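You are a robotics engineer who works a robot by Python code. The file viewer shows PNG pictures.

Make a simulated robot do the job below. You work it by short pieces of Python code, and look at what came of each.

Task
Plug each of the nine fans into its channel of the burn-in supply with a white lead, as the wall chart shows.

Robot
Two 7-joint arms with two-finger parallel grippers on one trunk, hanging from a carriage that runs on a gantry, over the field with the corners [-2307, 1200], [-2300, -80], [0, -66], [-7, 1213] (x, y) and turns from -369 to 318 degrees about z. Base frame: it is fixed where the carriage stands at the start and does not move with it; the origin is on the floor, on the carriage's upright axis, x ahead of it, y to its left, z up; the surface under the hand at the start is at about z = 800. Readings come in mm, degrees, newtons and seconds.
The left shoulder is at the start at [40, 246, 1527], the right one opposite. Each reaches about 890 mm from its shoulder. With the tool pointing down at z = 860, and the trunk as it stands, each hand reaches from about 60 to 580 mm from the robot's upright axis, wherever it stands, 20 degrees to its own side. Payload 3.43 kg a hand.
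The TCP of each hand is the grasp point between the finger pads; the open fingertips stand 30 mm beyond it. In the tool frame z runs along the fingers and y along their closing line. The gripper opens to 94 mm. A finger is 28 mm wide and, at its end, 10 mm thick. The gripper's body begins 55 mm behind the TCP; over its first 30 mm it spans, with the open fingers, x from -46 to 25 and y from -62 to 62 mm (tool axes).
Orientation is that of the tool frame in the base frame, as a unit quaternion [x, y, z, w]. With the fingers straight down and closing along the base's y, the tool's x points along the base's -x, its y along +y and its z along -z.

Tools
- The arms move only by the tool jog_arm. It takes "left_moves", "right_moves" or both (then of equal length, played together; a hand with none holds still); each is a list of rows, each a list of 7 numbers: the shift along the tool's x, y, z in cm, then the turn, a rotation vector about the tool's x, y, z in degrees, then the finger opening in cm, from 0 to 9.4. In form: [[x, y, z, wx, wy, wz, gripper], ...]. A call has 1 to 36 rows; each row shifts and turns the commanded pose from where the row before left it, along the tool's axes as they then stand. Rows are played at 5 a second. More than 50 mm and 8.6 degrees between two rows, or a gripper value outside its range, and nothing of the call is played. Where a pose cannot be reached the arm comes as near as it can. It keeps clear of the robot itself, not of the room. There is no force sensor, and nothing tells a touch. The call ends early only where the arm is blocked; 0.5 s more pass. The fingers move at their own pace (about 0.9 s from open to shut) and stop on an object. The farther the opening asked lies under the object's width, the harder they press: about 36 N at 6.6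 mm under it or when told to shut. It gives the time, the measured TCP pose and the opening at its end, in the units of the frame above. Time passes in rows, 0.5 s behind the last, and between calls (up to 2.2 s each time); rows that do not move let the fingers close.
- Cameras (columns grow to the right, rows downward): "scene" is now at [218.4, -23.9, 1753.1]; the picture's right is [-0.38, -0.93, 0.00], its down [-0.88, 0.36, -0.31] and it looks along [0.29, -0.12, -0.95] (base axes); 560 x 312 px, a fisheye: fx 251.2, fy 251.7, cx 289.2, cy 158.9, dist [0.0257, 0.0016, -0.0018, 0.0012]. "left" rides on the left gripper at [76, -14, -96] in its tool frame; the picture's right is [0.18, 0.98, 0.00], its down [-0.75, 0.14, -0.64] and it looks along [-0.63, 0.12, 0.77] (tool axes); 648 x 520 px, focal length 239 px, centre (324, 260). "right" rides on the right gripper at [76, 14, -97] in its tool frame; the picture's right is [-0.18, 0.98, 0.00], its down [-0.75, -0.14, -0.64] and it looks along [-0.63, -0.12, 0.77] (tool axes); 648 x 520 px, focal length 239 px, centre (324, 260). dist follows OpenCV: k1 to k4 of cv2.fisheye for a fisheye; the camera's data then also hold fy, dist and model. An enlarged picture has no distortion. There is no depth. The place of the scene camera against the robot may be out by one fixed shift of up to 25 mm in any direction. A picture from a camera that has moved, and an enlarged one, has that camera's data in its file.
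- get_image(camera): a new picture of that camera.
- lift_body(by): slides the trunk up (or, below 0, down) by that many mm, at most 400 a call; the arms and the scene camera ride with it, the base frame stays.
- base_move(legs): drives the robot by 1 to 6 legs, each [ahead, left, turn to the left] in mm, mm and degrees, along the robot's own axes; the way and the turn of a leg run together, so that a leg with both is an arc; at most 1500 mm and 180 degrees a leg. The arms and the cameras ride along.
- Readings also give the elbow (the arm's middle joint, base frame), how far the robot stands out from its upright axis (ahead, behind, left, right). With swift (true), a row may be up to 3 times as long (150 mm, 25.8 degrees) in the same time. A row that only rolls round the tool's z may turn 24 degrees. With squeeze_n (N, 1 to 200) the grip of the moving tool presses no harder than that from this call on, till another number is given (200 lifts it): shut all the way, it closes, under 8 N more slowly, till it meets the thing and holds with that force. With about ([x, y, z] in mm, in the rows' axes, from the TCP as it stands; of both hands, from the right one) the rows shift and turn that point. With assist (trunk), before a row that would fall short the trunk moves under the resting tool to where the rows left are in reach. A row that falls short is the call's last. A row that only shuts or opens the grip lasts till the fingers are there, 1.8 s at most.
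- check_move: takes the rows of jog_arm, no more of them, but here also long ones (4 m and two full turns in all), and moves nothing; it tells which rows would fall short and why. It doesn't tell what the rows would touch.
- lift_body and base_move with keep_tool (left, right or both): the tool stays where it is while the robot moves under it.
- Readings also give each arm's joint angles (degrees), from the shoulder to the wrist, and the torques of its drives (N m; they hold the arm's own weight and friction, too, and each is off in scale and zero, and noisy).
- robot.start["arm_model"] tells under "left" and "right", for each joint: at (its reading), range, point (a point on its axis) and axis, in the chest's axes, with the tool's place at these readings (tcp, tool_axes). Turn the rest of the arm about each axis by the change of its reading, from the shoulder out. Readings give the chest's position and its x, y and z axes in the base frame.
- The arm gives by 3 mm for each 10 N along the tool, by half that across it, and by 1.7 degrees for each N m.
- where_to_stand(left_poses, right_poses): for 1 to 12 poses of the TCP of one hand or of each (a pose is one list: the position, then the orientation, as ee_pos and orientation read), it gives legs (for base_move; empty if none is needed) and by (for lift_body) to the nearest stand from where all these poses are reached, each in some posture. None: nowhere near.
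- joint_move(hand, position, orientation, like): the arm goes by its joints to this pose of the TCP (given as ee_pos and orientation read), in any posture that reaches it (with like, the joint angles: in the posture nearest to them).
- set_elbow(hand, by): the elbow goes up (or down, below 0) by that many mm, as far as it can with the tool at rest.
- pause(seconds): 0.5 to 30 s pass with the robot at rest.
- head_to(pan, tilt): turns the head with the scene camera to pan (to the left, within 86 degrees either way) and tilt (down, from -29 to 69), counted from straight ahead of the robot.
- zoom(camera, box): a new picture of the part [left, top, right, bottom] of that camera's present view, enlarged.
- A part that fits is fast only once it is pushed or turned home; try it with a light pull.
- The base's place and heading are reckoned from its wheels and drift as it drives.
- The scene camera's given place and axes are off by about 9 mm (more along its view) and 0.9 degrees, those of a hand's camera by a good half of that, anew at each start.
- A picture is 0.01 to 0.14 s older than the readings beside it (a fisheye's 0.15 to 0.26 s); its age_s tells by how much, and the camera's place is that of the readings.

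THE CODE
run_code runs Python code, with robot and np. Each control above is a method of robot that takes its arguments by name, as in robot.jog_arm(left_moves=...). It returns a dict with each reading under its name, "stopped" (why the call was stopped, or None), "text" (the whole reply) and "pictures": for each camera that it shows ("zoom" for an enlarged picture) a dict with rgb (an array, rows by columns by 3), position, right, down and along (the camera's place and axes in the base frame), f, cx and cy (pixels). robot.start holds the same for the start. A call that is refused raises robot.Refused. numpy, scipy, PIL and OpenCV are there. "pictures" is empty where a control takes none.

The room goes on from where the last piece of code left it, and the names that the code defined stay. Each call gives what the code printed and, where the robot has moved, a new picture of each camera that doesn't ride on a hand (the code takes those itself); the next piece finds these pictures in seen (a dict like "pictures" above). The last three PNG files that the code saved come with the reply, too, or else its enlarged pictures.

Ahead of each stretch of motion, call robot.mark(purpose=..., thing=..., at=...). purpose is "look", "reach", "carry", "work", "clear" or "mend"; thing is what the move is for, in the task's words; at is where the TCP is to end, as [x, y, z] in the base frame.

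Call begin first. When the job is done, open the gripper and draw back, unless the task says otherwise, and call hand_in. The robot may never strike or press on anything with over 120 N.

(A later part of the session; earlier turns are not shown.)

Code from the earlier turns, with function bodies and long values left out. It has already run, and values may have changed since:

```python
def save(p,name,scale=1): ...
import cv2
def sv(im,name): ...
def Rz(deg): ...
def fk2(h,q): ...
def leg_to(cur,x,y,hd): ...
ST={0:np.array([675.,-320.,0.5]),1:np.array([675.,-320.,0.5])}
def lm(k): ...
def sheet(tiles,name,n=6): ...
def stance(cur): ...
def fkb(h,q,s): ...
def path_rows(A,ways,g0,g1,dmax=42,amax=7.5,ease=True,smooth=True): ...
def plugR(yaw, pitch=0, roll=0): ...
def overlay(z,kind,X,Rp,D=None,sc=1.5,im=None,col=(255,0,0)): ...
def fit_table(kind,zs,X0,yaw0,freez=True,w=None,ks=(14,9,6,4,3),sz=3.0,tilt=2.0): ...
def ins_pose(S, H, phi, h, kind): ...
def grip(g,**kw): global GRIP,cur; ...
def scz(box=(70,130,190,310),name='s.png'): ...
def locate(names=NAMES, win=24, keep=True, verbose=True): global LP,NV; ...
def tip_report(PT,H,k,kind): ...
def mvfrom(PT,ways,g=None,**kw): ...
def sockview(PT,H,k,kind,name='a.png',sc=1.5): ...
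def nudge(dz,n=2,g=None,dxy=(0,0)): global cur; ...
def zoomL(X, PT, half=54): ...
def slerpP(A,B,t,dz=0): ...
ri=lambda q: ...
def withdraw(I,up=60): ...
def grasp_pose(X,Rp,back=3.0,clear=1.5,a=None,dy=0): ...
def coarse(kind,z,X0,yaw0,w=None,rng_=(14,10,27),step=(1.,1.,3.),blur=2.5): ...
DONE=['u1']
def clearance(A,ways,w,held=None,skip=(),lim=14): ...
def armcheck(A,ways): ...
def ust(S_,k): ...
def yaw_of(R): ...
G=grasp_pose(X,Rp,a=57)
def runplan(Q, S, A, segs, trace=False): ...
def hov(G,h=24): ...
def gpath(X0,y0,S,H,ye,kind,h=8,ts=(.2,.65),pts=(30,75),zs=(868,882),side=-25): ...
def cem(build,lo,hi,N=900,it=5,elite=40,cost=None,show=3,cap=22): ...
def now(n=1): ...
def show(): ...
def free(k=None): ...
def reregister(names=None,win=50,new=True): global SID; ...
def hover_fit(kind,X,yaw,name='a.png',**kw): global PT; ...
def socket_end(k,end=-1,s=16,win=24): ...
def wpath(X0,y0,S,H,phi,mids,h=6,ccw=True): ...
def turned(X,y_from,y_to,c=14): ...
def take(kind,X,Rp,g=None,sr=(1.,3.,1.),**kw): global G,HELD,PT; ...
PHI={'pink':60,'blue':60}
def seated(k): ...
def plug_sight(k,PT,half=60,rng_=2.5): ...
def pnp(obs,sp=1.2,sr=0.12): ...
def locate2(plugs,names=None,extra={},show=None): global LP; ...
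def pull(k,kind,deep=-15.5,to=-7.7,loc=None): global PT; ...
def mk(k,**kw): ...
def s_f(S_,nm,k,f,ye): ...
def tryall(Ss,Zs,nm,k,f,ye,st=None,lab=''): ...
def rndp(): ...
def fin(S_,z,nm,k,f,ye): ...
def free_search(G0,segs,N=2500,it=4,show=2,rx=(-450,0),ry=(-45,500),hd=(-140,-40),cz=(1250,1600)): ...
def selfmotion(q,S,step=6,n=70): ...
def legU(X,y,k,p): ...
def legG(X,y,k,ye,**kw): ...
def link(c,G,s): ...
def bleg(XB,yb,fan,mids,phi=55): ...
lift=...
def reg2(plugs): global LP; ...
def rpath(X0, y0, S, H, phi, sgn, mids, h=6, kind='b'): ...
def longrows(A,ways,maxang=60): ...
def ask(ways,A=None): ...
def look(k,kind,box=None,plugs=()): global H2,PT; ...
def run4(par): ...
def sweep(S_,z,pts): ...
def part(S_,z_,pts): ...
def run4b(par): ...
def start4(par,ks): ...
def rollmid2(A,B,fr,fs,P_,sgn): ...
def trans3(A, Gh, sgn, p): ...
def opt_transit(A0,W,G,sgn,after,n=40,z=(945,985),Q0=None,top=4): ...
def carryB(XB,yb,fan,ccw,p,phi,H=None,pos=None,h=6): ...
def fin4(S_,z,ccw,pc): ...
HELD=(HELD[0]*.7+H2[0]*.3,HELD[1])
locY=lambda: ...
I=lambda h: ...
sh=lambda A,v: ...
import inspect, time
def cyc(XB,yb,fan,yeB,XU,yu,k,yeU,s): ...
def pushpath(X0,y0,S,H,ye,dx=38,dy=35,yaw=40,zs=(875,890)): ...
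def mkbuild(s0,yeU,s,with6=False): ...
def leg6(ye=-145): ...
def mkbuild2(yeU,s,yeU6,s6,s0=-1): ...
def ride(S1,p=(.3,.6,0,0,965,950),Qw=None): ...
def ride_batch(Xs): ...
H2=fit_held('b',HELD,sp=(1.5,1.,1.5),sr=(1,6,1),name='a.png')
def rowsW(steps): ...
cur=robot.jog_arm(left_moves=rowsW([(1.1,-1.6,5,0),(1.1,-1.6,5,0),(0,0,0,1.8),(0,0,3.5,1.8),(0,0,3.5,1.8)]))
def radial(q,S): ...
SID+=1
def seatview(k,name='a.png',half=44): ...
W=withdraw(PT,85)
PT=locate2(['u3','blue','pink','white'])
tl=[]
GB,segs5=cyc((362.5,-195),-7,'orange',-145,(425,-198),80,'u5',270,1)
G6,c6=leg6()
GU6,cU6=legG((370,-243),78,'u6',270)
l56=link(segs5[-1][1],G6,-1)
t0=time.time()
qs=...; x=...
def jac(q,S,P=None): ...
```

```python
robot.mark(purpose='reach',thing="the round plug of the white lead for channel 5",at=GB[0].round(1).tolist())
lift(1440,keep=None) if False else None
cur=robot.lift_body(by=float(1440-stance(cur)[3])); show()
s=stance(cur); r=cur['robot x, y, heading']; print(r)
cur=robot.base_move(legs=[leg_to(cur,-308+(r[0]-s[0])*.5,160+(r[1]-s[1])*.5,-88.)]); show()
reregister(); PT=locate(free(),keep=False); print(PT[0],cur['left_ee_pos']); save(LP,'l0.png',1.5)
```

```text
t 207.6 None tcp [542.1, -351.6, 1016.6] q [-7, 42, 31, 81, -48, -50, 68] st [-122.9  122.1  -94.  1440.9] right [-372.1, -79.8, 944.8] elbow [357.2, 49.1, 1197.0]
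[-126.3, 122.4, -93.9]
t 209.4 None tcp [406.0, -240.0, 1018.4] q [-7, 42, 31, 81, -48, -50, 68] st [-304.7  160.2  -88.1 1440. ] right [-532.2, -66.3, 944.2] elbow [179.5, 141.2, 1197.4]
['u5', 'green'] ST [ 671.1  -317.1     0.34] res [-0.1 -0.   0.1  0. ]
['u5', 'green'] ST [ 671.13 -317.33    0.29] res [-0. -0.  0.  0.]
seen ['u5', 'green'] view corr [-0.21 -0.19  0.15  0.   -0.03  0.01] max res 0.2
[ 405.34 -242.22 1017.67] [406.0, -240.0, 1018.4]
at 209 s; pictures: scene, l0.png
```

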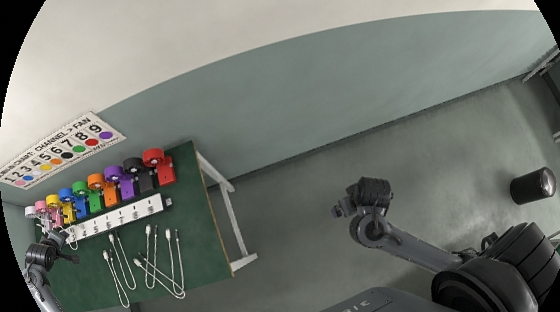

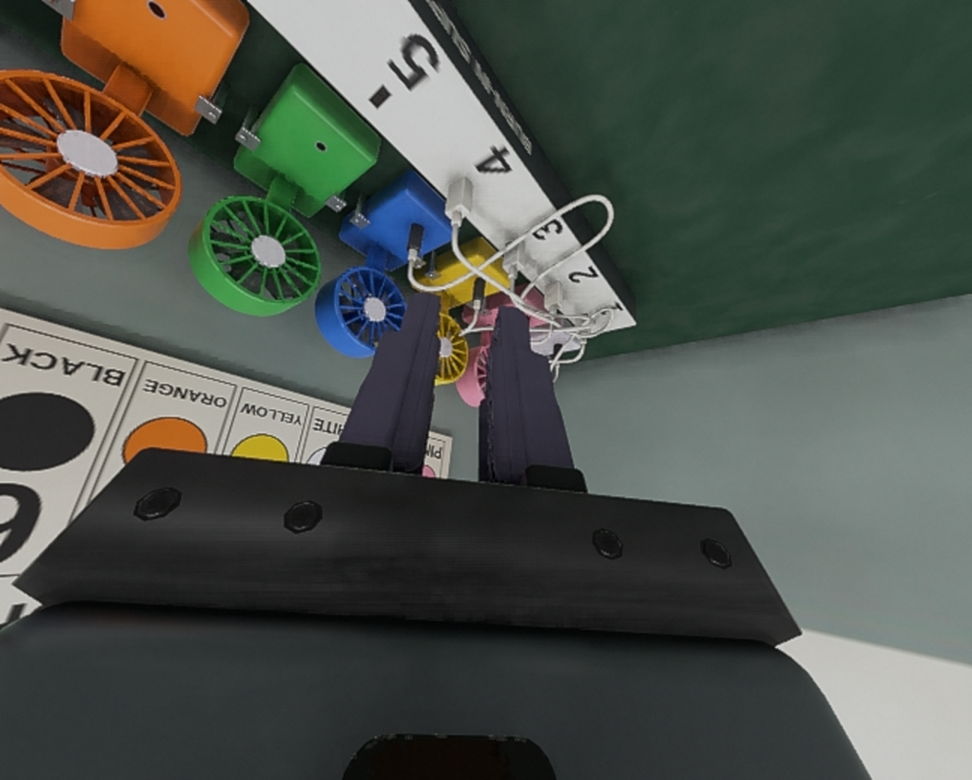

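```python
GB,segs5=cyc((362.5,-195.5),-7,'orange',-145,(425,-198),80,'u5',270,1)
G6,c6=leg6(); GU6,cU6=legG((370,-243),78,'u6',270); l56=link(segs5[-1][1],G6,-1)
after=segs5+[('p',l56),('p',c6),('p',link(c6,GU6,1)),('p',cU6)]
es=np.array([0,-20,-35,-50,-65,-80.])
for p in ((.12,.4,34,11,975,945),(.3,.6,0,0,985,945),(.5,.85,30,58,985,945),(.0,.3,50,0,985,945)):
    w=trans3(PT,hov(GB),-1,p); Q,S=now(len(es)); m,Qe,tr=runplan(Q,S,PT,[('e',es),('p',w+[GB])]+after,True); print(p)
    for i in range(len(es)): print('  ',es[i],[int(t[0][i]) for t in tr[1:]],ri(tr[1][1][i]),ri(tr[2][1][i]),ri(tr[4][1][i]))
```

```text
(0.12, 0.4, 34, 11, 975, 945)
   0.0 [-25, -676, -676, -676, -4, -676, -676, 16] [12, 37, 118, 2, -39, -54, 91] [-67, 148, -148, 145, -85, 116, -173] [171, 148, -148, 48, 9, -63, 70]
   -20.0 [-4, -17, 47, 16, 21, 16, 37, 15] [14, 34, 118, 9, -41, -58, 93] [23, 42, -31, 50, -21, -30, 76] [29, 35, -18, 35, -10, -58, 97]
   -35.0 [15, 18, 47, 16, 23, 15, 38, 15] [19, 29, 122, 20, -38, -66, 89] [21, 40, -24, 50, -20, -32, 69] [29, 34, -15, 36, -6, -58, 92]
   -50.0 [18, 20, 47, 17, 20, 14, 39, 14] [25, 26, 127, 30, -26, -73, 76] [19, 36, -15, 50, -19, -34, 61] [28, 32, -12, 36, -2, -58, 87]
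   -65.0 [17, 17, 48, 21, 16, 12, 46, 14] [30, 26, 129, 35, -5, -77, 55] [16, 29, 0, 51, -14, -38, 43] [28, 29, -6, 36, 8, -58, 74]
   -80.0 [16, 16, 45, 26, 13, 11, 43, 15] [32, 27, 130, 35, 6, -77, 45] [16, 23, 11, 51, -10, -40, 29] [29, 26, 0, 34, 17, -56, 62]
(0.3, 0.6, 0, 0, 985, 945)
   0.0 [-24, -24, 47, 15, 12, 8, 36, 15] [13, 35, 118, 6, -40, -56, 92] [26, 44, -39, 49, -21, -28, 83] [30, 36, -21, 35, -14, -57, 103]
   -20.0 [-23, -676, -89, -14, -24, -2, 4, 9] [12, 36, 118, 4, -40, -55, 92] [55, -24, 122, 103, -18, -47, 98] [46, 19, 42, 12, 43, -22, 12]
   -35.0 [5, -12, 47, 16, 24, 16, 37, 15] [15, 32, 119, 13, -41, -60, 93] [22, 41, -28, 50, -20, -31, 73] [29, 34, -17, 36, -9, -58, 95]
   -50.0 [19, 21, 47, 17, 21, 15, 39, 14] [23, 27, 126, 27, -30, -71, 80] [19, 38, -18, 50, -19, -33, 64] [28, 33, -13, 36, -4, -58, 89]
   -65.0 [17, 17, 48, 20, 16, 13, 45, 14] [30, 26, 129, 35, -7, -77, 56] [17, 30, -1, 50, -15, -38, 45] [28, 29, -6, 36, 7, -58, 75]
   -80.0 [16, 16, 45, 26, 14, 12, 43, 15] [32, 27, 130, 35, 5, -77, 45] [16, 24, 10, 51, -10, -40, 30] [29, 26, -1, 34, 16, -56, 63]
(0.5, 0.85, 30, 58, 985, 945)
   0.0 [-34, -676, 47, 15, 11, 7, 36, 15] [9, 38, 114, 1, -45, -49, 98] [26, 44, -40, 49, -21, -28, 83] [31, 36, -21, 35, -15, -57, 103]
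   -20.0 [-19, -16, 47, 16, 22, 16, 37, 15] [14, 34, 118, 9, -41, -58, 93] [23, 42, -31, 50, -21, -30, 76] [29, 35, -18, 35, -10, -58, 97]
   -35.0 [-21, -676, -2, -676, -4, -676, -676, 16] [12, 36, 118, 5, -40, -56, 92] [171, 148, -148, 55, -12, -42, 34] [171, 148, -148, 48, 10, -63, 69]
   -50.0 [2, 14, 47, 16, 23, 15, 38, 15] [18, 30, 122, 18, -39, -64, 90] [21, 40, -25, 50, -20, -31, 70] [29, 34, -15, 36, -7, -58, 93]
   -65.0 [17, 17, 48, 19, 16, 13, 44, 14] [30, 26, 129, 35, -9, -77, 59] [17, 31, -3, 50, -15, -37, 47] [28, 30, -7, 36, 5, -58, 77]
   -80.0 [16, 16, 45, 26, 14, 12, 43, 15] [32, 27, 130, 35, 5, -77, 45] [16, 24, 10, 51, -10, -40, 30] [29, 26, -1, 34, 16, -56, 63]
(0.0, 0.3, 50, 0, 985, 945)
   0.0 [-22, -616, -340, -676, 20, 14, 39, 14] [12, 36, 118, 4, -40, -55, 92] [73, 36, -148, 52, -4, -8, -173] [28, 32, -12, 36, -3, -58, 87]
   -20.0 [7, -10, 47, 16, 24, 16, 37, 15] [16, 31, 120, 14, -40, -61, 92] [22, 41, -27, 50, -20, -31, 73] [29, 34, -16, 36, -8, -58, 95]
   -35.0 [19, 21, 47, 16, 22, 15, 38, 14] [21, 28, 124, 24, -34, -69, 85] [20, 39, -21, 50, -20, -32, 67] [28, 33, -14, 36, -5, -58, 91]
   -50.0 [18, 19, 47, 17, 19, 14, 40, 14] [26, 26, 128, 31, -23, -74, 73] [18, 36, -13, 50, -18, -34, 59] [28, 32, -11, 36, -1, -58, 85]
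   -65.0 [17, 17, 48, 21, 15, 12, 46, 14] [30, 26, 129, 35, -4, -77, 54] [16, 28, 1, 51, -14, -38, 42] [28, 29, -5, 36, 8, -58, 73]
   -80.0 [16, 16, 44, 26, 13, 11, 43, 15] [32, 27, 130, 35, 6, -77, 44] [16, 23, 11, 51, -10, -40, 28] [29, 26, 0, 34, 17, -56, 61]
at 209 s; pictures: none, as the robot has not moved
```

```python
cur=robot.set_elbow(hand='left',by=-55.); show(); PT=locate(free(),keep=False)
w=trans3(PT,hov(GB),-1,(.0,.3,50,0,985,945)); print(clearance(PT,w,20)); print(armcheck(PT,w+[GB]+segs5[0][1])); print(ask(w+[GB]+segs5[0][1])[:300])
```

```text
t 210.5 None tcp [405.9, -240.6, 1016.7] q [3, 25, 46, 82, -40, -63, 39] st [-305.5  160.3  -88.1 1439.3] right [-533.8, -67.6, 944.9] elbow [108.9, 95.4, 1143.5]
seen ['u5', 'green', 'orange'] view corr [-0.52  1.5  -0.1   0.03  0.02  0.06] max res 0.3
{}
margin 19 step 5 end [18, 35, -12, 50, -18, -35, 58]
every row is in reach
at 210 s; pictures: scene, 1193_zoom.png, 1194_zoom.png, 1195_zoom.png
```

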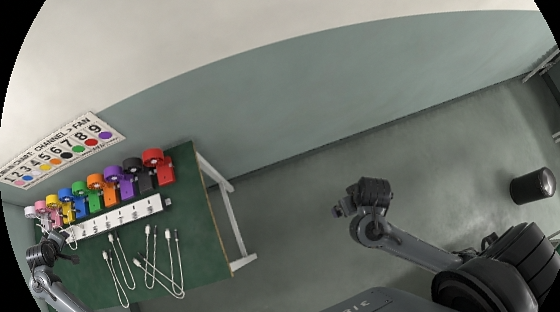

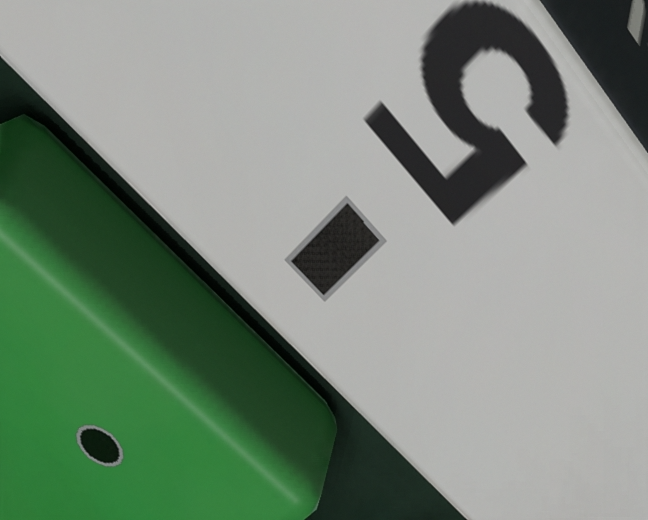

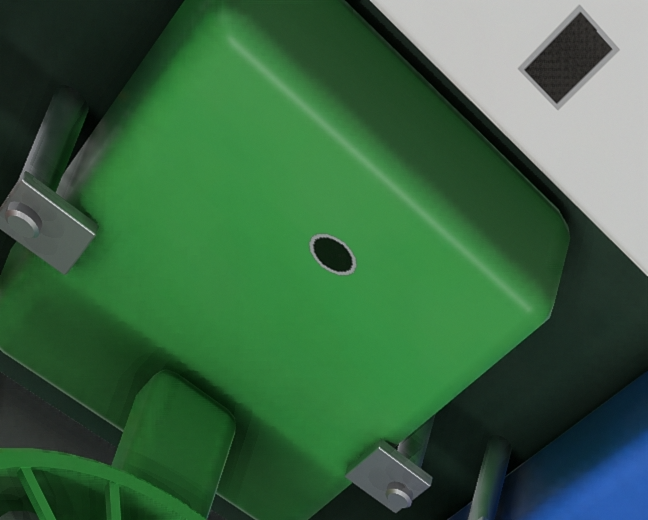

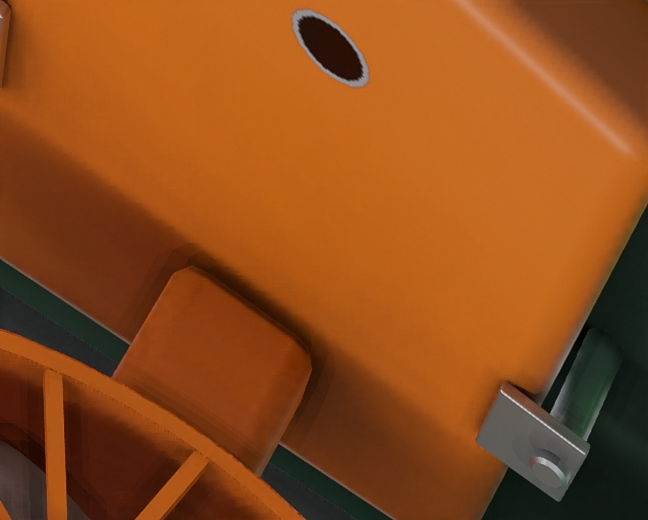

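```python
mvfrom(PT,w,g=2.0)
XB,RB,xb=hover_fit('b',np.array([362.5,-195.5,806]),-7)
z=zoomL(np.array([395,-198,805.5])-plugR(9)[:,0]*10,PT,54); Xc,yc=coarse('u',z,[395,-198],9,w=cur['left_grip_width']); XU,RU,xu=fit_table('u',[z],Xc,yc,w=cur['left_grip_width'],sz=.3); sv(overlay(z,'u',XU,RU),'b.png')
print(PT[0],hov(GB)[0])
```

```text
t 215.3 stop None read [367.6, -158.9, 855.8] grip 19.8 q [32, 23, 127, 44, -23, -82, 73] chest 1439.4
seen ['u5', 'u6', 'u7', 'u8', 'u9', 'orange', 'purple', 'black', 'red'] view corr [ 1.58  0.16  0.76  0.    0.02 -0.04] max res 0.3
b plug [ 362.83 -194.92  805.94   -8.23   -0.11    0.1 ] table 799.87 med 0.1 n 140
u plug [ 396.2  -197.28  805.49    8.86    0.29    0.19] table 799.97 med 0.02 n 55
[ 367.21 -159.66  854.76] [ 366.9  -160.02  853.79]
at 215 s; pictures: scene, a.png, l0.png, b.png
```

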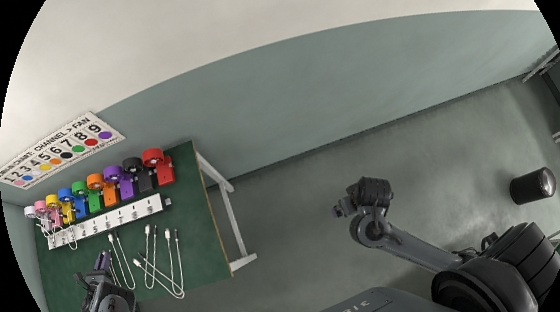

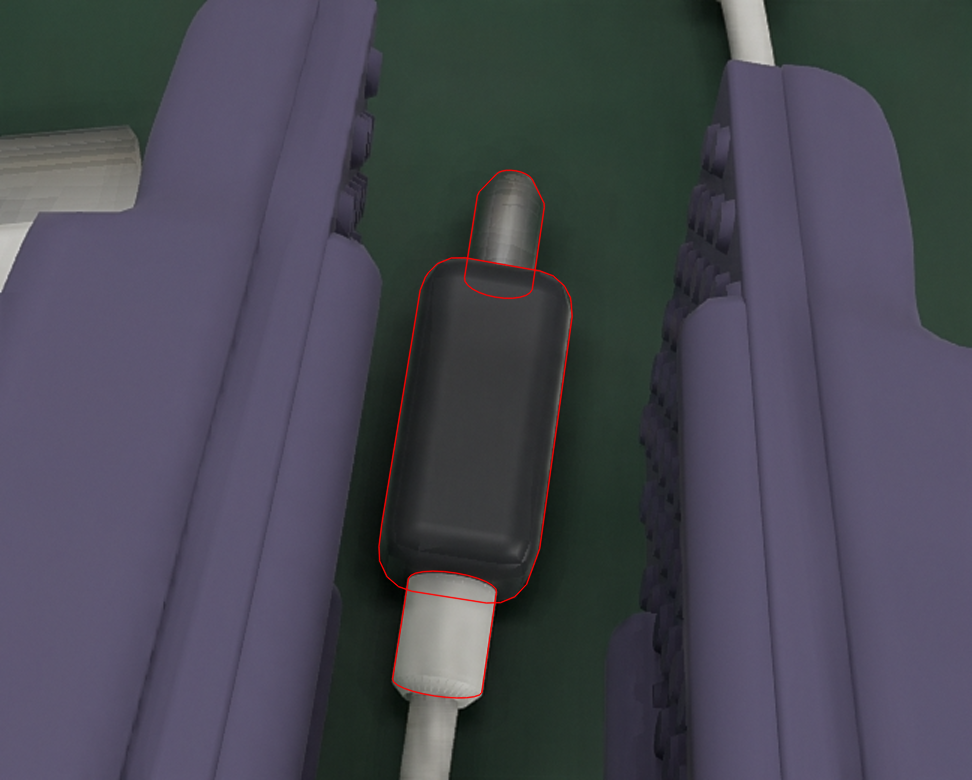

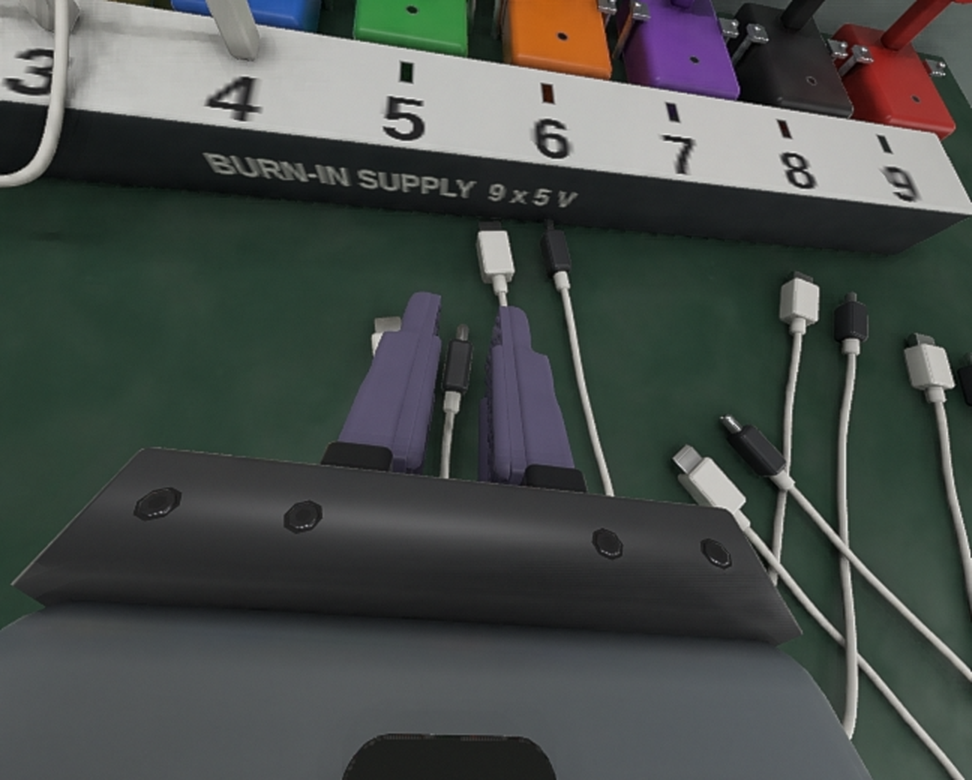

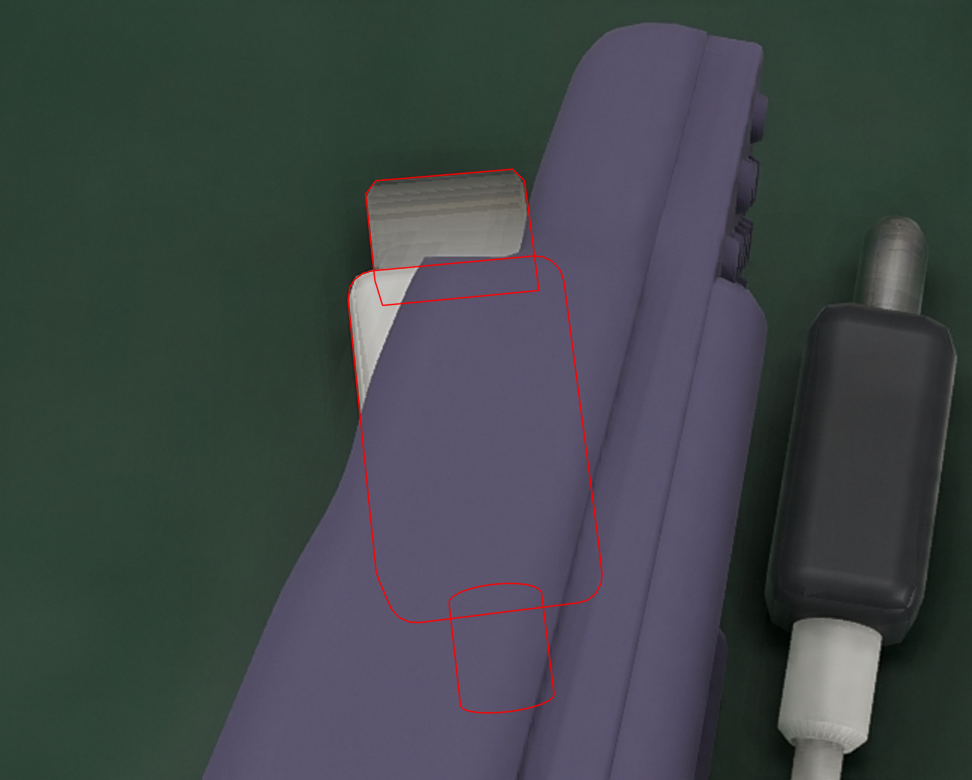

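```python
Xg=turned(XB,-8.2,-5.7)+np.array([-.7,.1,0]); 
robot.mark(purpose='reach',thing="the round plug of the white lead for channel 5",at=grasp_pose(Xg,plugR(-5.7),a=57)[0].round(1).tolist())
take('b',Xg,plugR(-5.7),g=1.66); PT=locate(free(),keep=False); print(PT[0],G[0]); save(LP,'l0.png',1.5)
```

```text
t 216.4 stop None read [367.6, -158.9, 830.9] grip 16.8 q [27, 25, 128, 34, -22, -75, 72] chest 1439.8
t 217.8 grip 10.7 None
held shift(d,w,u) [-0.13  0.03  0.08] turn [ 0.01 -0.01 -0.28] sd [0.29 0.05 0.49 1.18 0.46 0.31] med 0.36 n 57 X [-0.54  0.02 42.82] tilt 57.0
seen ['u6', 'u7', 'u8', 'u9', 'purple'] view corr [ 0.76 -0.22  0.42  0.07  0.04 -0.07] max res 0.5
[ 367.22 -159.44  830.01] [ 366.33 -159.32  829.79]
at 218 s; pictures: scene, a.png, l0.png
```

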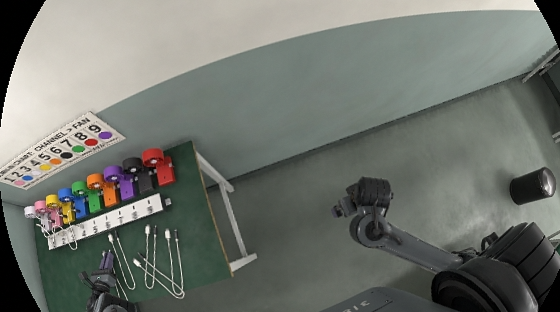

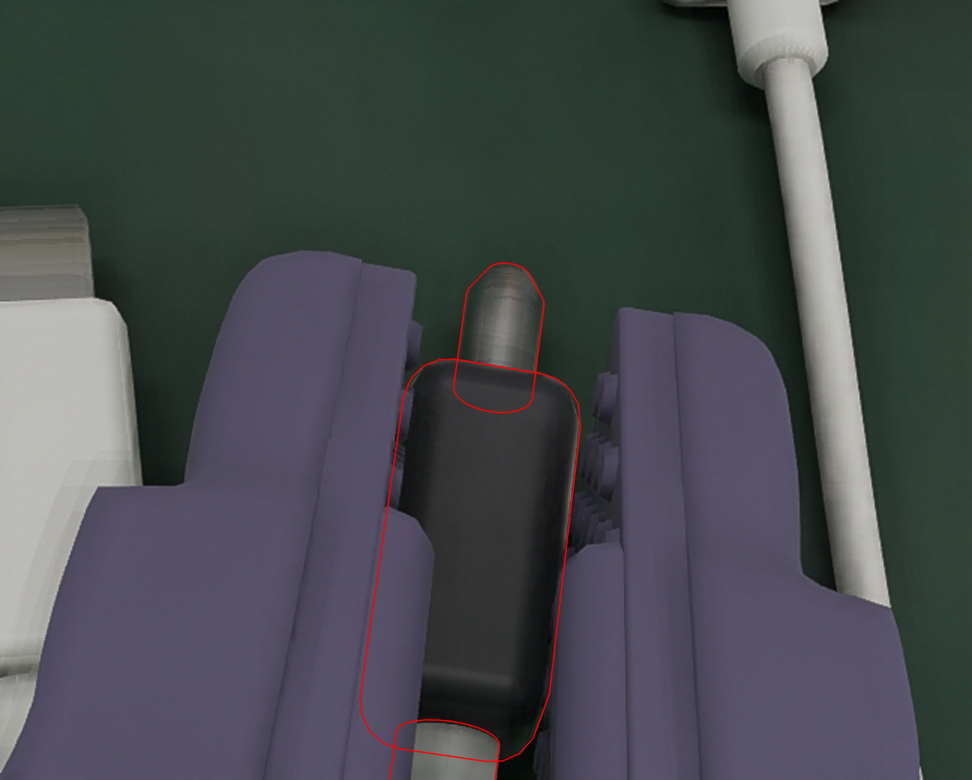

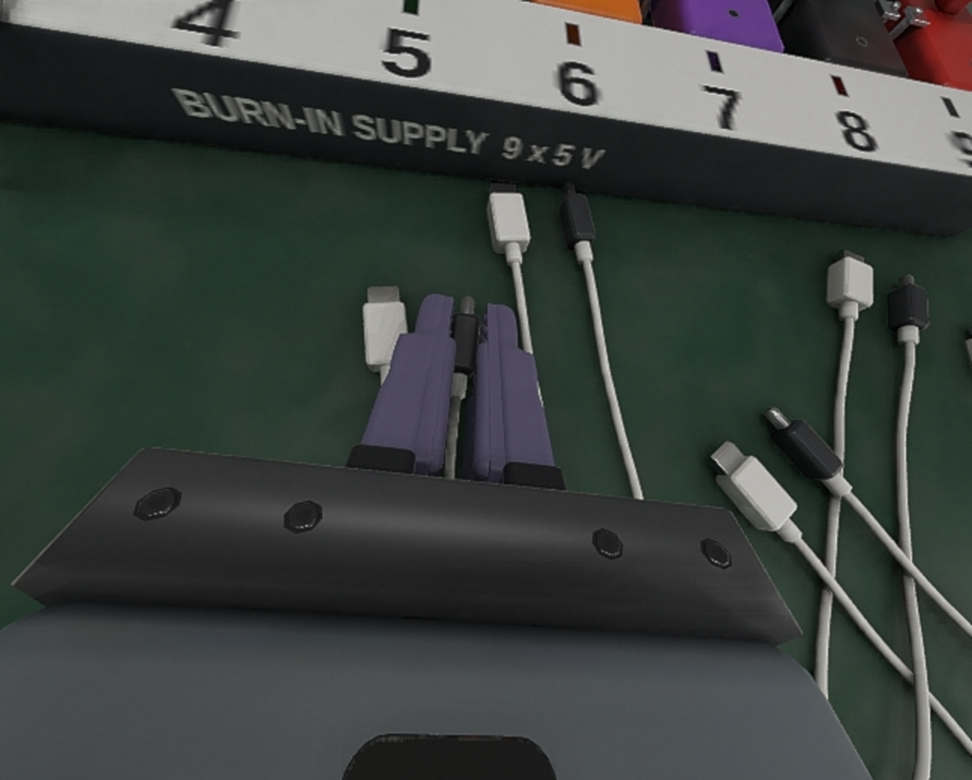

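```python
def carry(k,kind,ye,h=6,f=None,**kw):
    X0=PT[0]+PT[1]@HELD[0]; y0=yaw_of(PT[1]@HELD[1]); ye=ye+ST[SID][2]
    c=f(X0,y0,lm(k),HELD,ye) if f else gpath(X0,y0,lm(k),HELD,ye,kind,h=h,**{'zs':(875,890),**kw})
    print('y0',round(y0,1),clearance(PT,c,cur['left_grip_width'],held=HELD)); print(armcheck(PT,c)); print(ask(c)[:300]); return c
c=carry('orange','b',-145)
print(c[-1][0], ins_pose(lm('orange'),HELD,55,6,'b')[0], len(path_rows(PT,c,0,0)[0]))
```

```text
y0 -6.1 {('finger', 'bench'): (12.2, 0.0), ('plug', 'bench'): (10.8, 0.0), ('plug', 'fan'): (6.4, 0.99)}
margin 18 step 8 end [16, 36, -10, 55, -20, -38, 59]
every row is in reach
[ 287.93 -372.64  876.98] [ 287.93 -372.64  876.98] 24
at 218 s; pictures: scene
```

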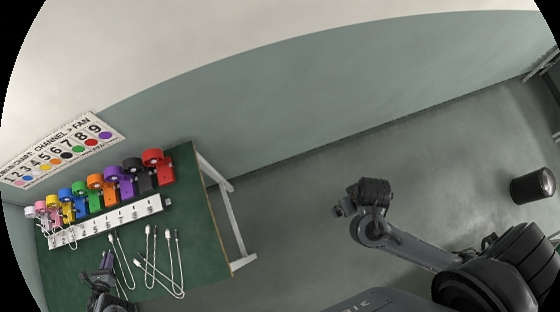

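```python
robot.mark(purpose='carry',thing="the lead's round plug to the orange fan",at=c[-1][0].round(1).tolist())
mvfrom(PT,c); look('orange','b',box=(40,150,200,312),plugs=['blue','u4']); print(PT[0],c[-1][0])
```

```text
t 223.0 stop None read [290.6, -370.6, 876.4] grip 10.7 q [17, 36, -10, 54, -20, -37, 60] chest 1440.6
blue score 4.0; u4 score 3.31; used ['u5', 'u6', 'u7', 'green', 'orange', 'purple', 'blue', 'u4'] view corr [-0.36  1.57  0.94 -0.02  0.06  0.08] max res 3.2
held shift(d,w,u) [ 0.43  0.06 -0.96] turn [-0.61 -1.57  0.52] sd [0.24 0.04 0.4  1.07 0.47 0.34] med 0.52 n 58 X [-1.11 -0.04 43.71] tilt 55.4
tip - socket [ 2.3  -0.49  5.08] axis [-0.3 -0.1] yaw of width -55.0
tip - socket [ 2.58 -1.14  4.65] axis [-1.6  0.9] yaw of width -54.4
[ 290.47 -373.05  876.09] [ 287.93 -372.64  876.98]
at 223 s; pictures: scene, a.png, l0.png, s.png
```

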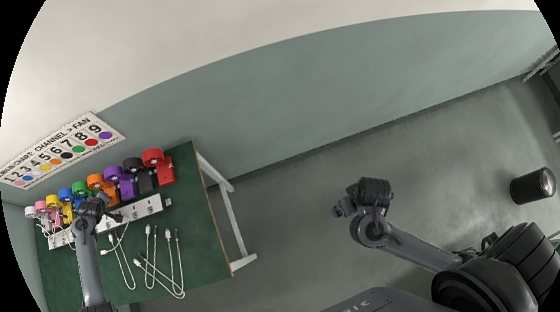

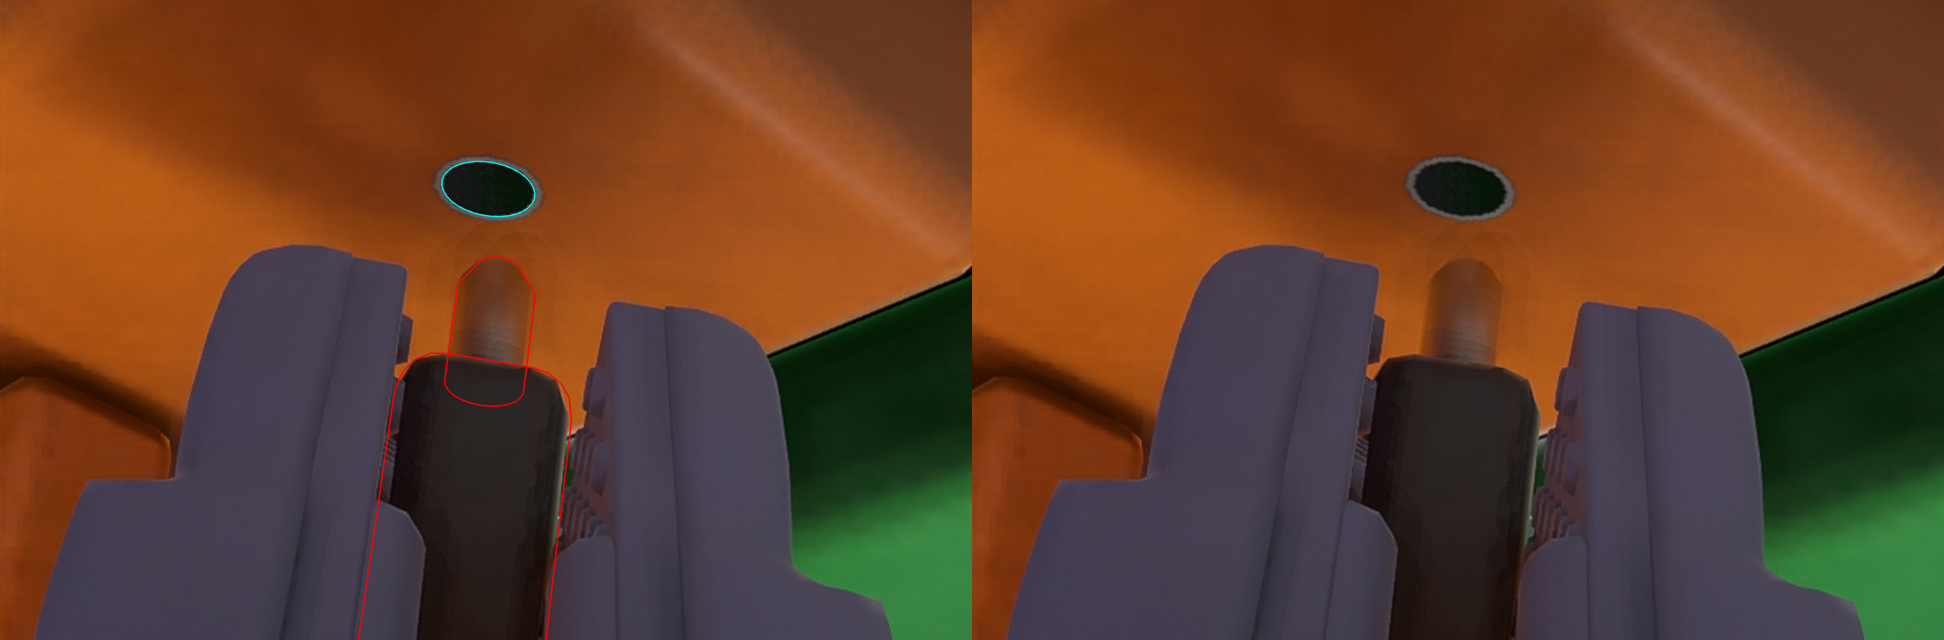

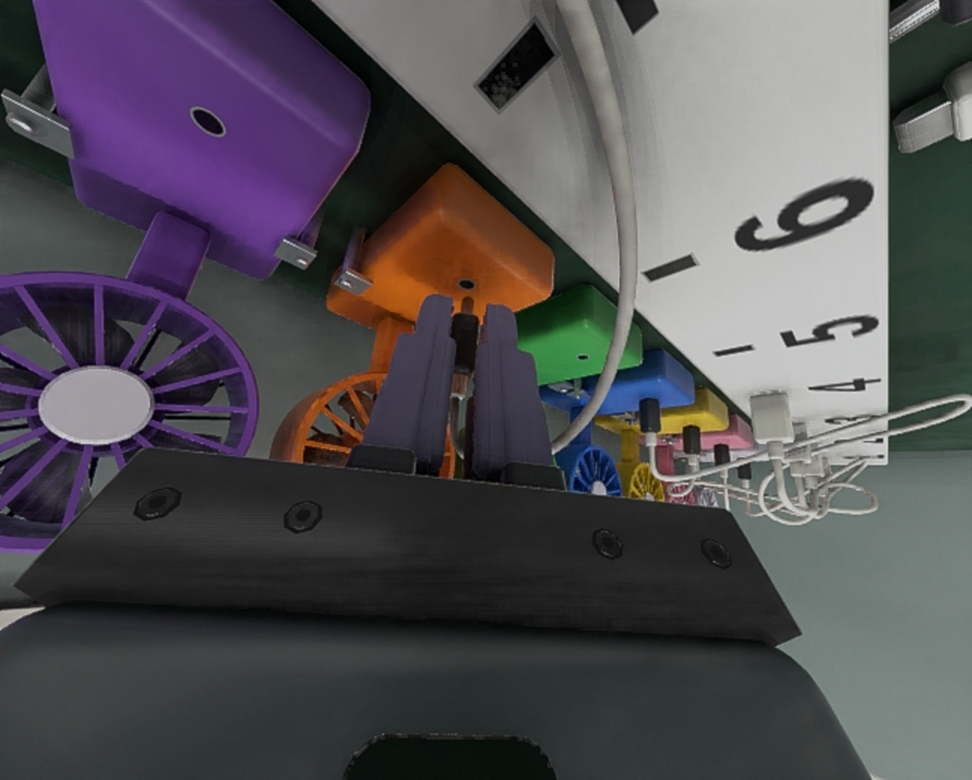

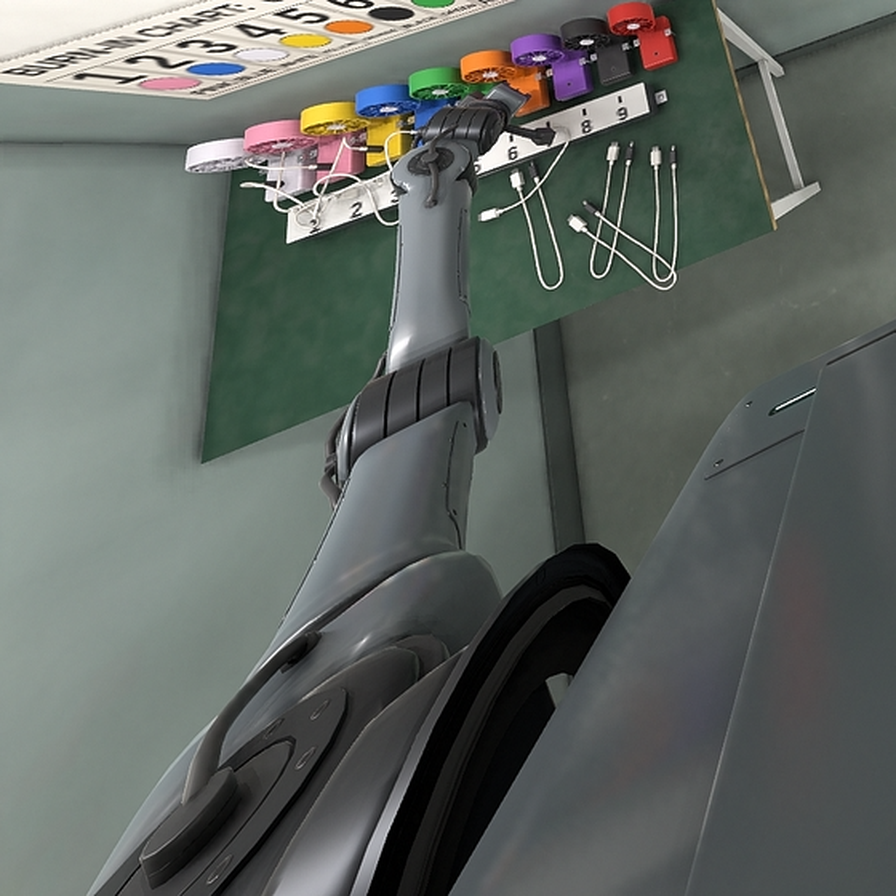

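```python
PT=locate(free(),keep=False); tip_report(PT,HELD,'orange','b'); print(PT[0])
tl=[]
for k,h in (('u4',36),('blue',24),('yellow',18),('pink',16)):
    z=zoomL(lm(k)+[0,0,12],PT,h); z['rgb']=np.clip((z['rgb']/255.)**.7*255,0,255).astype(np.uint8); tl.append(cv2.resize(overlay(z,'u' if k[0]=='u' else 'b',*seated(k),sc=1),(648,520)))
sheet(tl,'a.png',2)
```

```text
seen ['u5', 'u6', 'u7', 'green', 'orange', 'purple'] view corr [-0.39  1.52  0.93  0.    0.05  0.08] max res 0.4
tip - socket [ 2.3  -0.49  5.08] axis [-0.3 -0.1] yaw of width -55.0
[ 290.45 -373.05  876.09]
at 223 s; pictures: a.png
```

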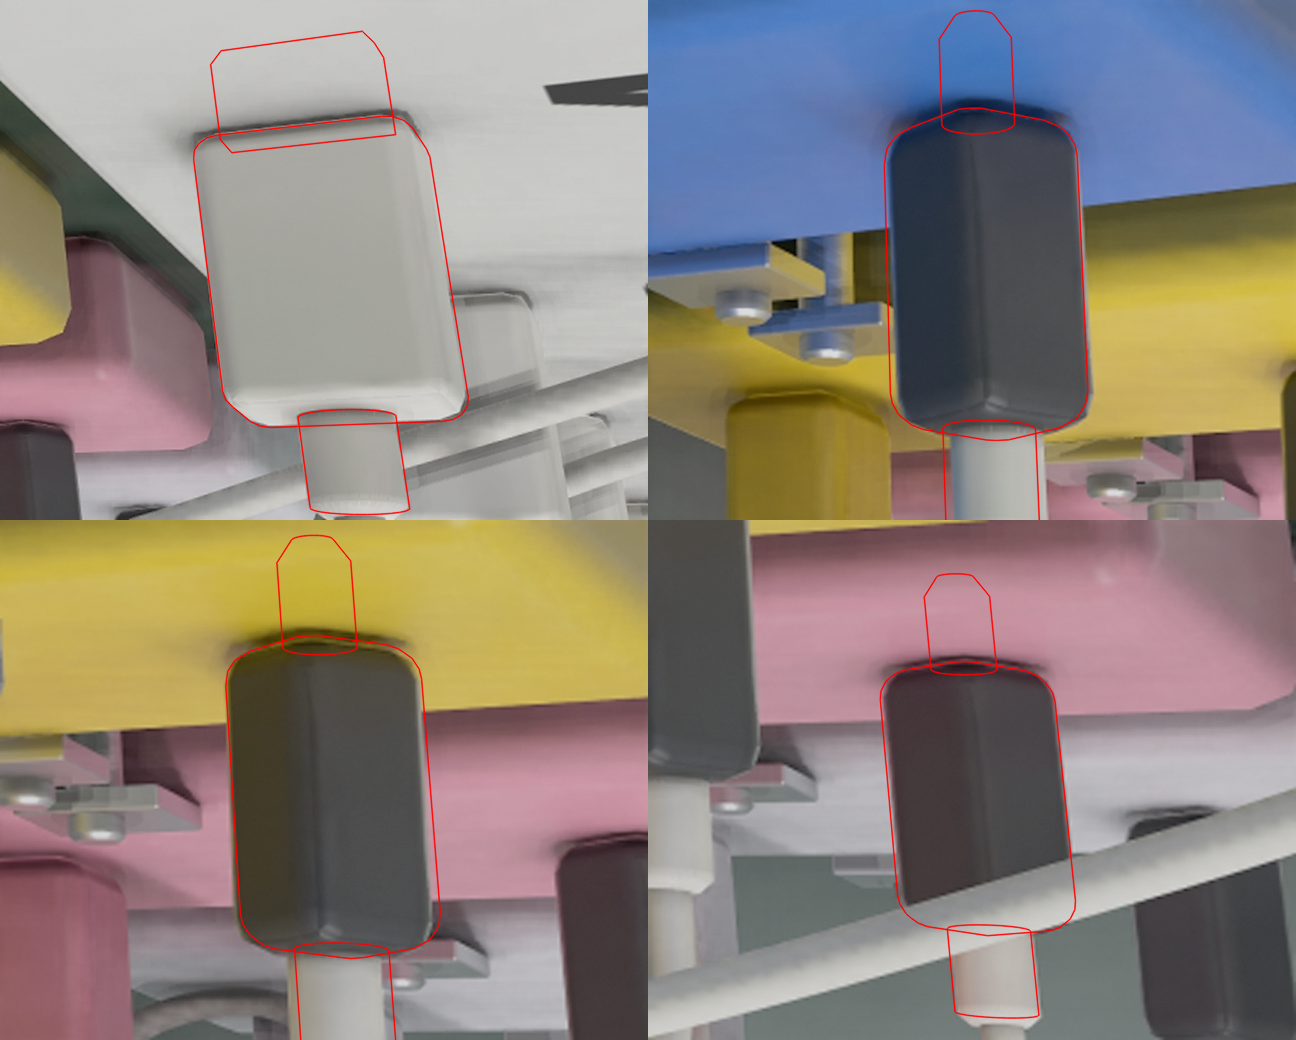

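```python
def avgH(a,b,f=.5): return (a[0]*(1-f)+b[0]*f, slerpP(a,b,f)[1])
HELD=avgH(HELD,H2,.3)
def Ipose(k,phi): return lambda h:ins_pose(lm(k),HELD,phi,h,'u' if k[0]=='u' else 'b')
def what(k): return ('flat plug','channel '+k[1]) if k[0]=='u' else ('round plug','the %s fan'%k)
I=Ipose('orange',55)
robot.mark(purpose='work',thing='press the %s home in %s'%what('orange'),at=I(-9.3)[0].round(1).tolist())
mvfrom(PT,[I(1.5)],dmax=4,ease=False)
PT=locate(free(),keep=False); e=tip_report(PT,HELD,'orange','b'); z=sockview(PT,HELD,'orange','b')
```

```text
t 223.7 stop None read [287.2, -371.2, 873.1] grip 10.7 q [16, 36, -11, 55, -18, -37, 59] chest 1440.6
seen ['u5', 'u6', 'u7', 'green', 'orange', 'purple'] view corr [-2.38  0.94  0.5  -0.02 -0.04  0.03] max res 2.3
tip - socket [-0.21  0.61  2.19] axis [ 0.3 -0.1] yaw of width -54.8
at 224 s; pictures: scene, a.png
```

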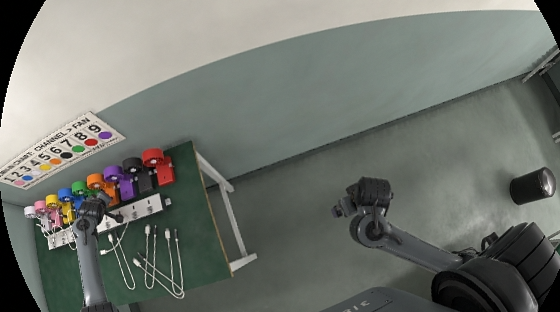

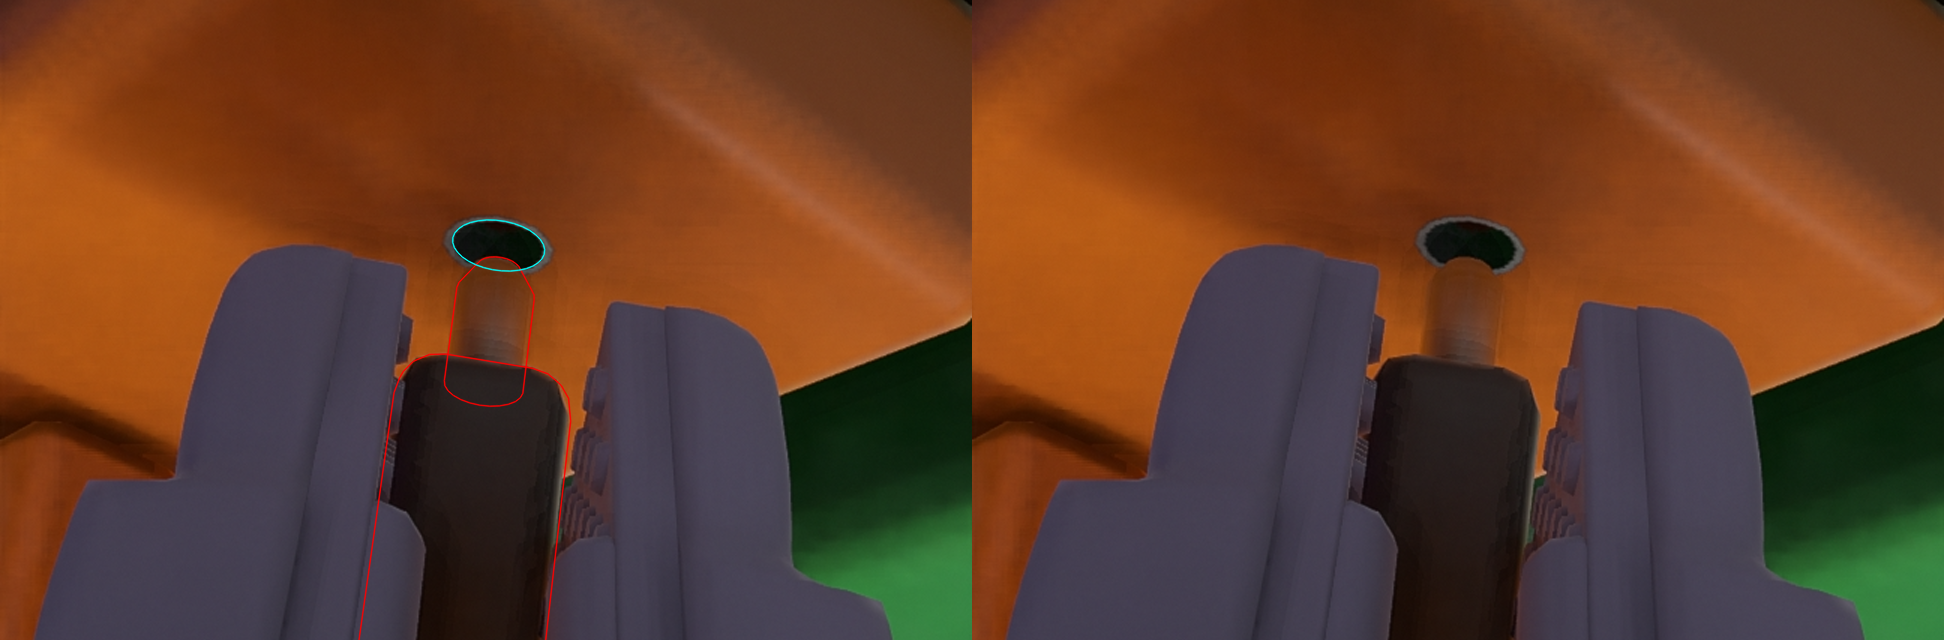

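```python
def inward(a=1.):
    q=np.array(cur['left_joint angles']); pts=fkb('left',q,stance(cur))[2]; v=pts[1]-PT[0]; v[2]=0; return a*v/np.linalg.norm(v)
def stroke(k,h0,deep=-18,corr=(0,0),a=1.,loc=None):
    global PT
    A=I(h0); c_=np.r_[corr,0]; B=I(-8); C=I(deep)
    mvfrom(A,[(B[0]+c_,B[1]),(C[0]+c_+inward(a),C[1])] if h0>-7 else [(C[0]+c_+inward(a),C[1])],dmax=4.5,ease=False,smooth=False)
    print(cur['left_joint torques']); PT=loc() if loc else locate(free(k),keep=False); e=tip_report(PT,HELD,k,'u' if k[0]=='u' else 'b'); seatview(k); return e
PHI['orange']=55
e=stroke('orange',1.5,corr=(.1,-.3))
```

```text
t 225.0 stop None read [287.5, -370.6, 861.8] grip 10.7 q [17, 35, -12, 52, -16, -35, 58] chest 1440.8
[8.97, 6.48, 3.8, 1.28, -0.09, 0.61, -0.07]
seen ['u5', 'u6', 'u7', 'green', 'purple'] view corr [-1.93  0.03  0.53 -0.07 -0.03 -0.06] max res 20.4
tip - socket [ 0.07 -0.09 -9.49] axis [ 0.6 -0.4] yaw of width -54.6
at 225 s; pictures: scene, a.png
```

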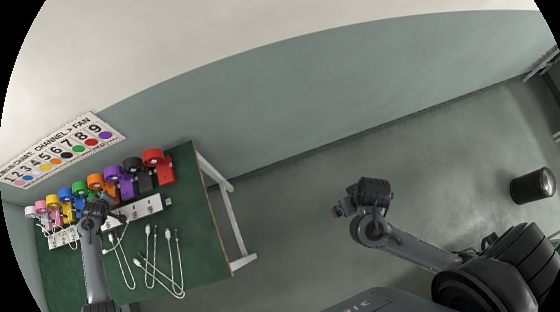

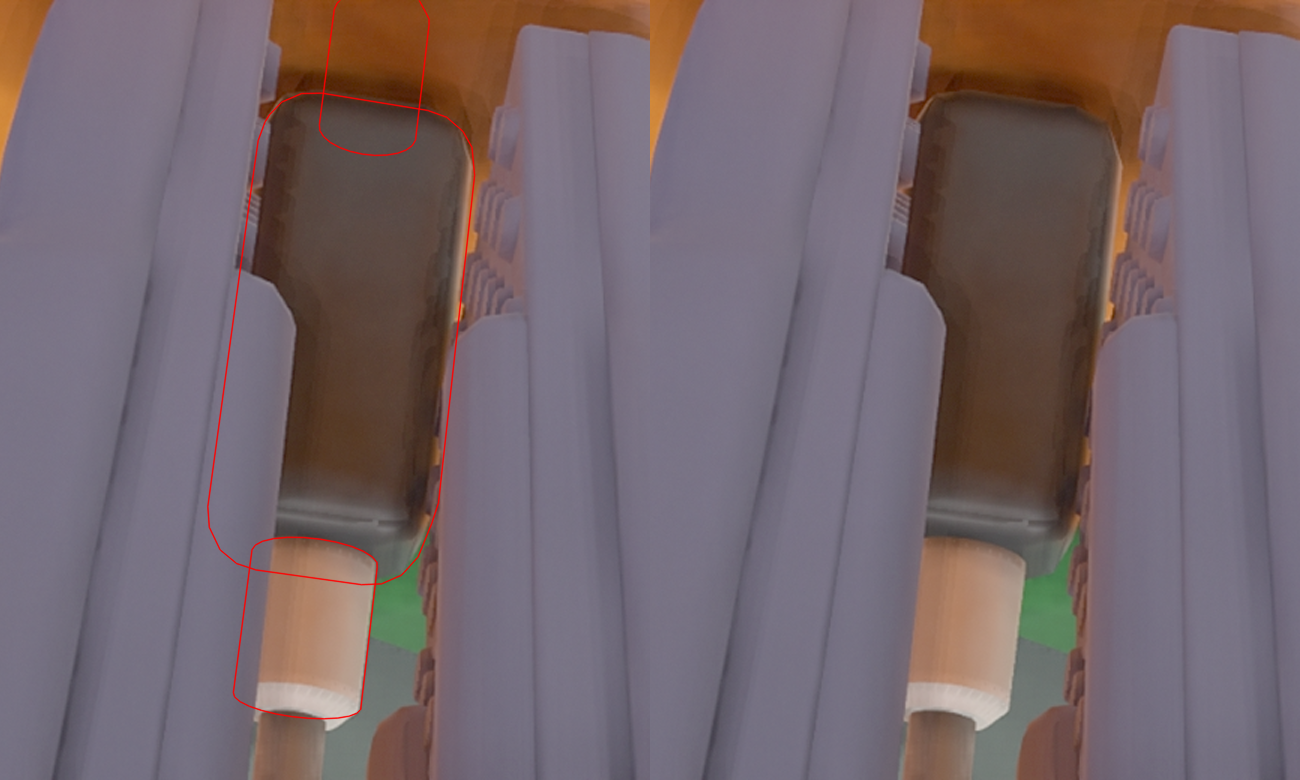

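```python
def pull2(k,deep=-18,to=-7.2,a=1.,loc=None):
    global PT
    robot.mark(purpose='work',thing='light pull on the plug in %s'%what(k)[1],at=(PT[0]+[0,0,.5]).round(1).tolist())
    z0=cur['left_ee_pos'][2]; nudge(to-deep,n=2,dxy=tuple(-inward(a)[:2])); print('rose',round(cur['left_ee_pos'][2]-z0,1))
    PT=loc() if loc else locate(free(k),keep=False); return tip_report(PT,HELD,k,'u' if k[0]=='u' else 'b')
def letgo(k,g,loc=None):
    global PT
    robot.mark(purpose='clear',thing='let go of the plug in %s'%what(k)[1],at=withdraw(PT,85)[0].round(1).tolist())
    z0=cur['left_ee_pos'][2]; grip(g); DONE.append(k); print('sprang',round(cur['left_ee_pos'][2]-z0,1)); PT=loc() if loc else locate(free(),keep=False); seatview(k); save(LP,'l0.png',1.5)
locO=lambda:locate(['u5','u6','green','purple'],keep=False)
e=pull2('orange',loc=locO)
if e[2]<-8.8: letgo('orange',2.6,loc=locO)
zs_=scz((70,170,170,270))
```

```text
t 225.7 stop None read [287.5, -370.8, 862.0] grip 10.7 torq [16.45, 9.92, 7.92, 5.24, 0.59, 0.78, -0.15]
rose 0.2
seen ['u5', 'u6', 'green', 'purple'] view corr [-1.87 -0.49  0.3  -0.03 -0.64 -0.25] max res 4.1
tip - socket [-0.02 -0.55 -9.79] axis [0.7 0.2] yaw of width -54.3
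t 226.4 grip 26.1 None
sprang 2.9
seen ['u5', 'u6', 'green', 'purple'] view corr [-3.48 -0.75  0.61 -0.03 -0.52 -0.29] max res 4.5
at 226 s; pictures: scene, a.png, l0.png, s.png
```

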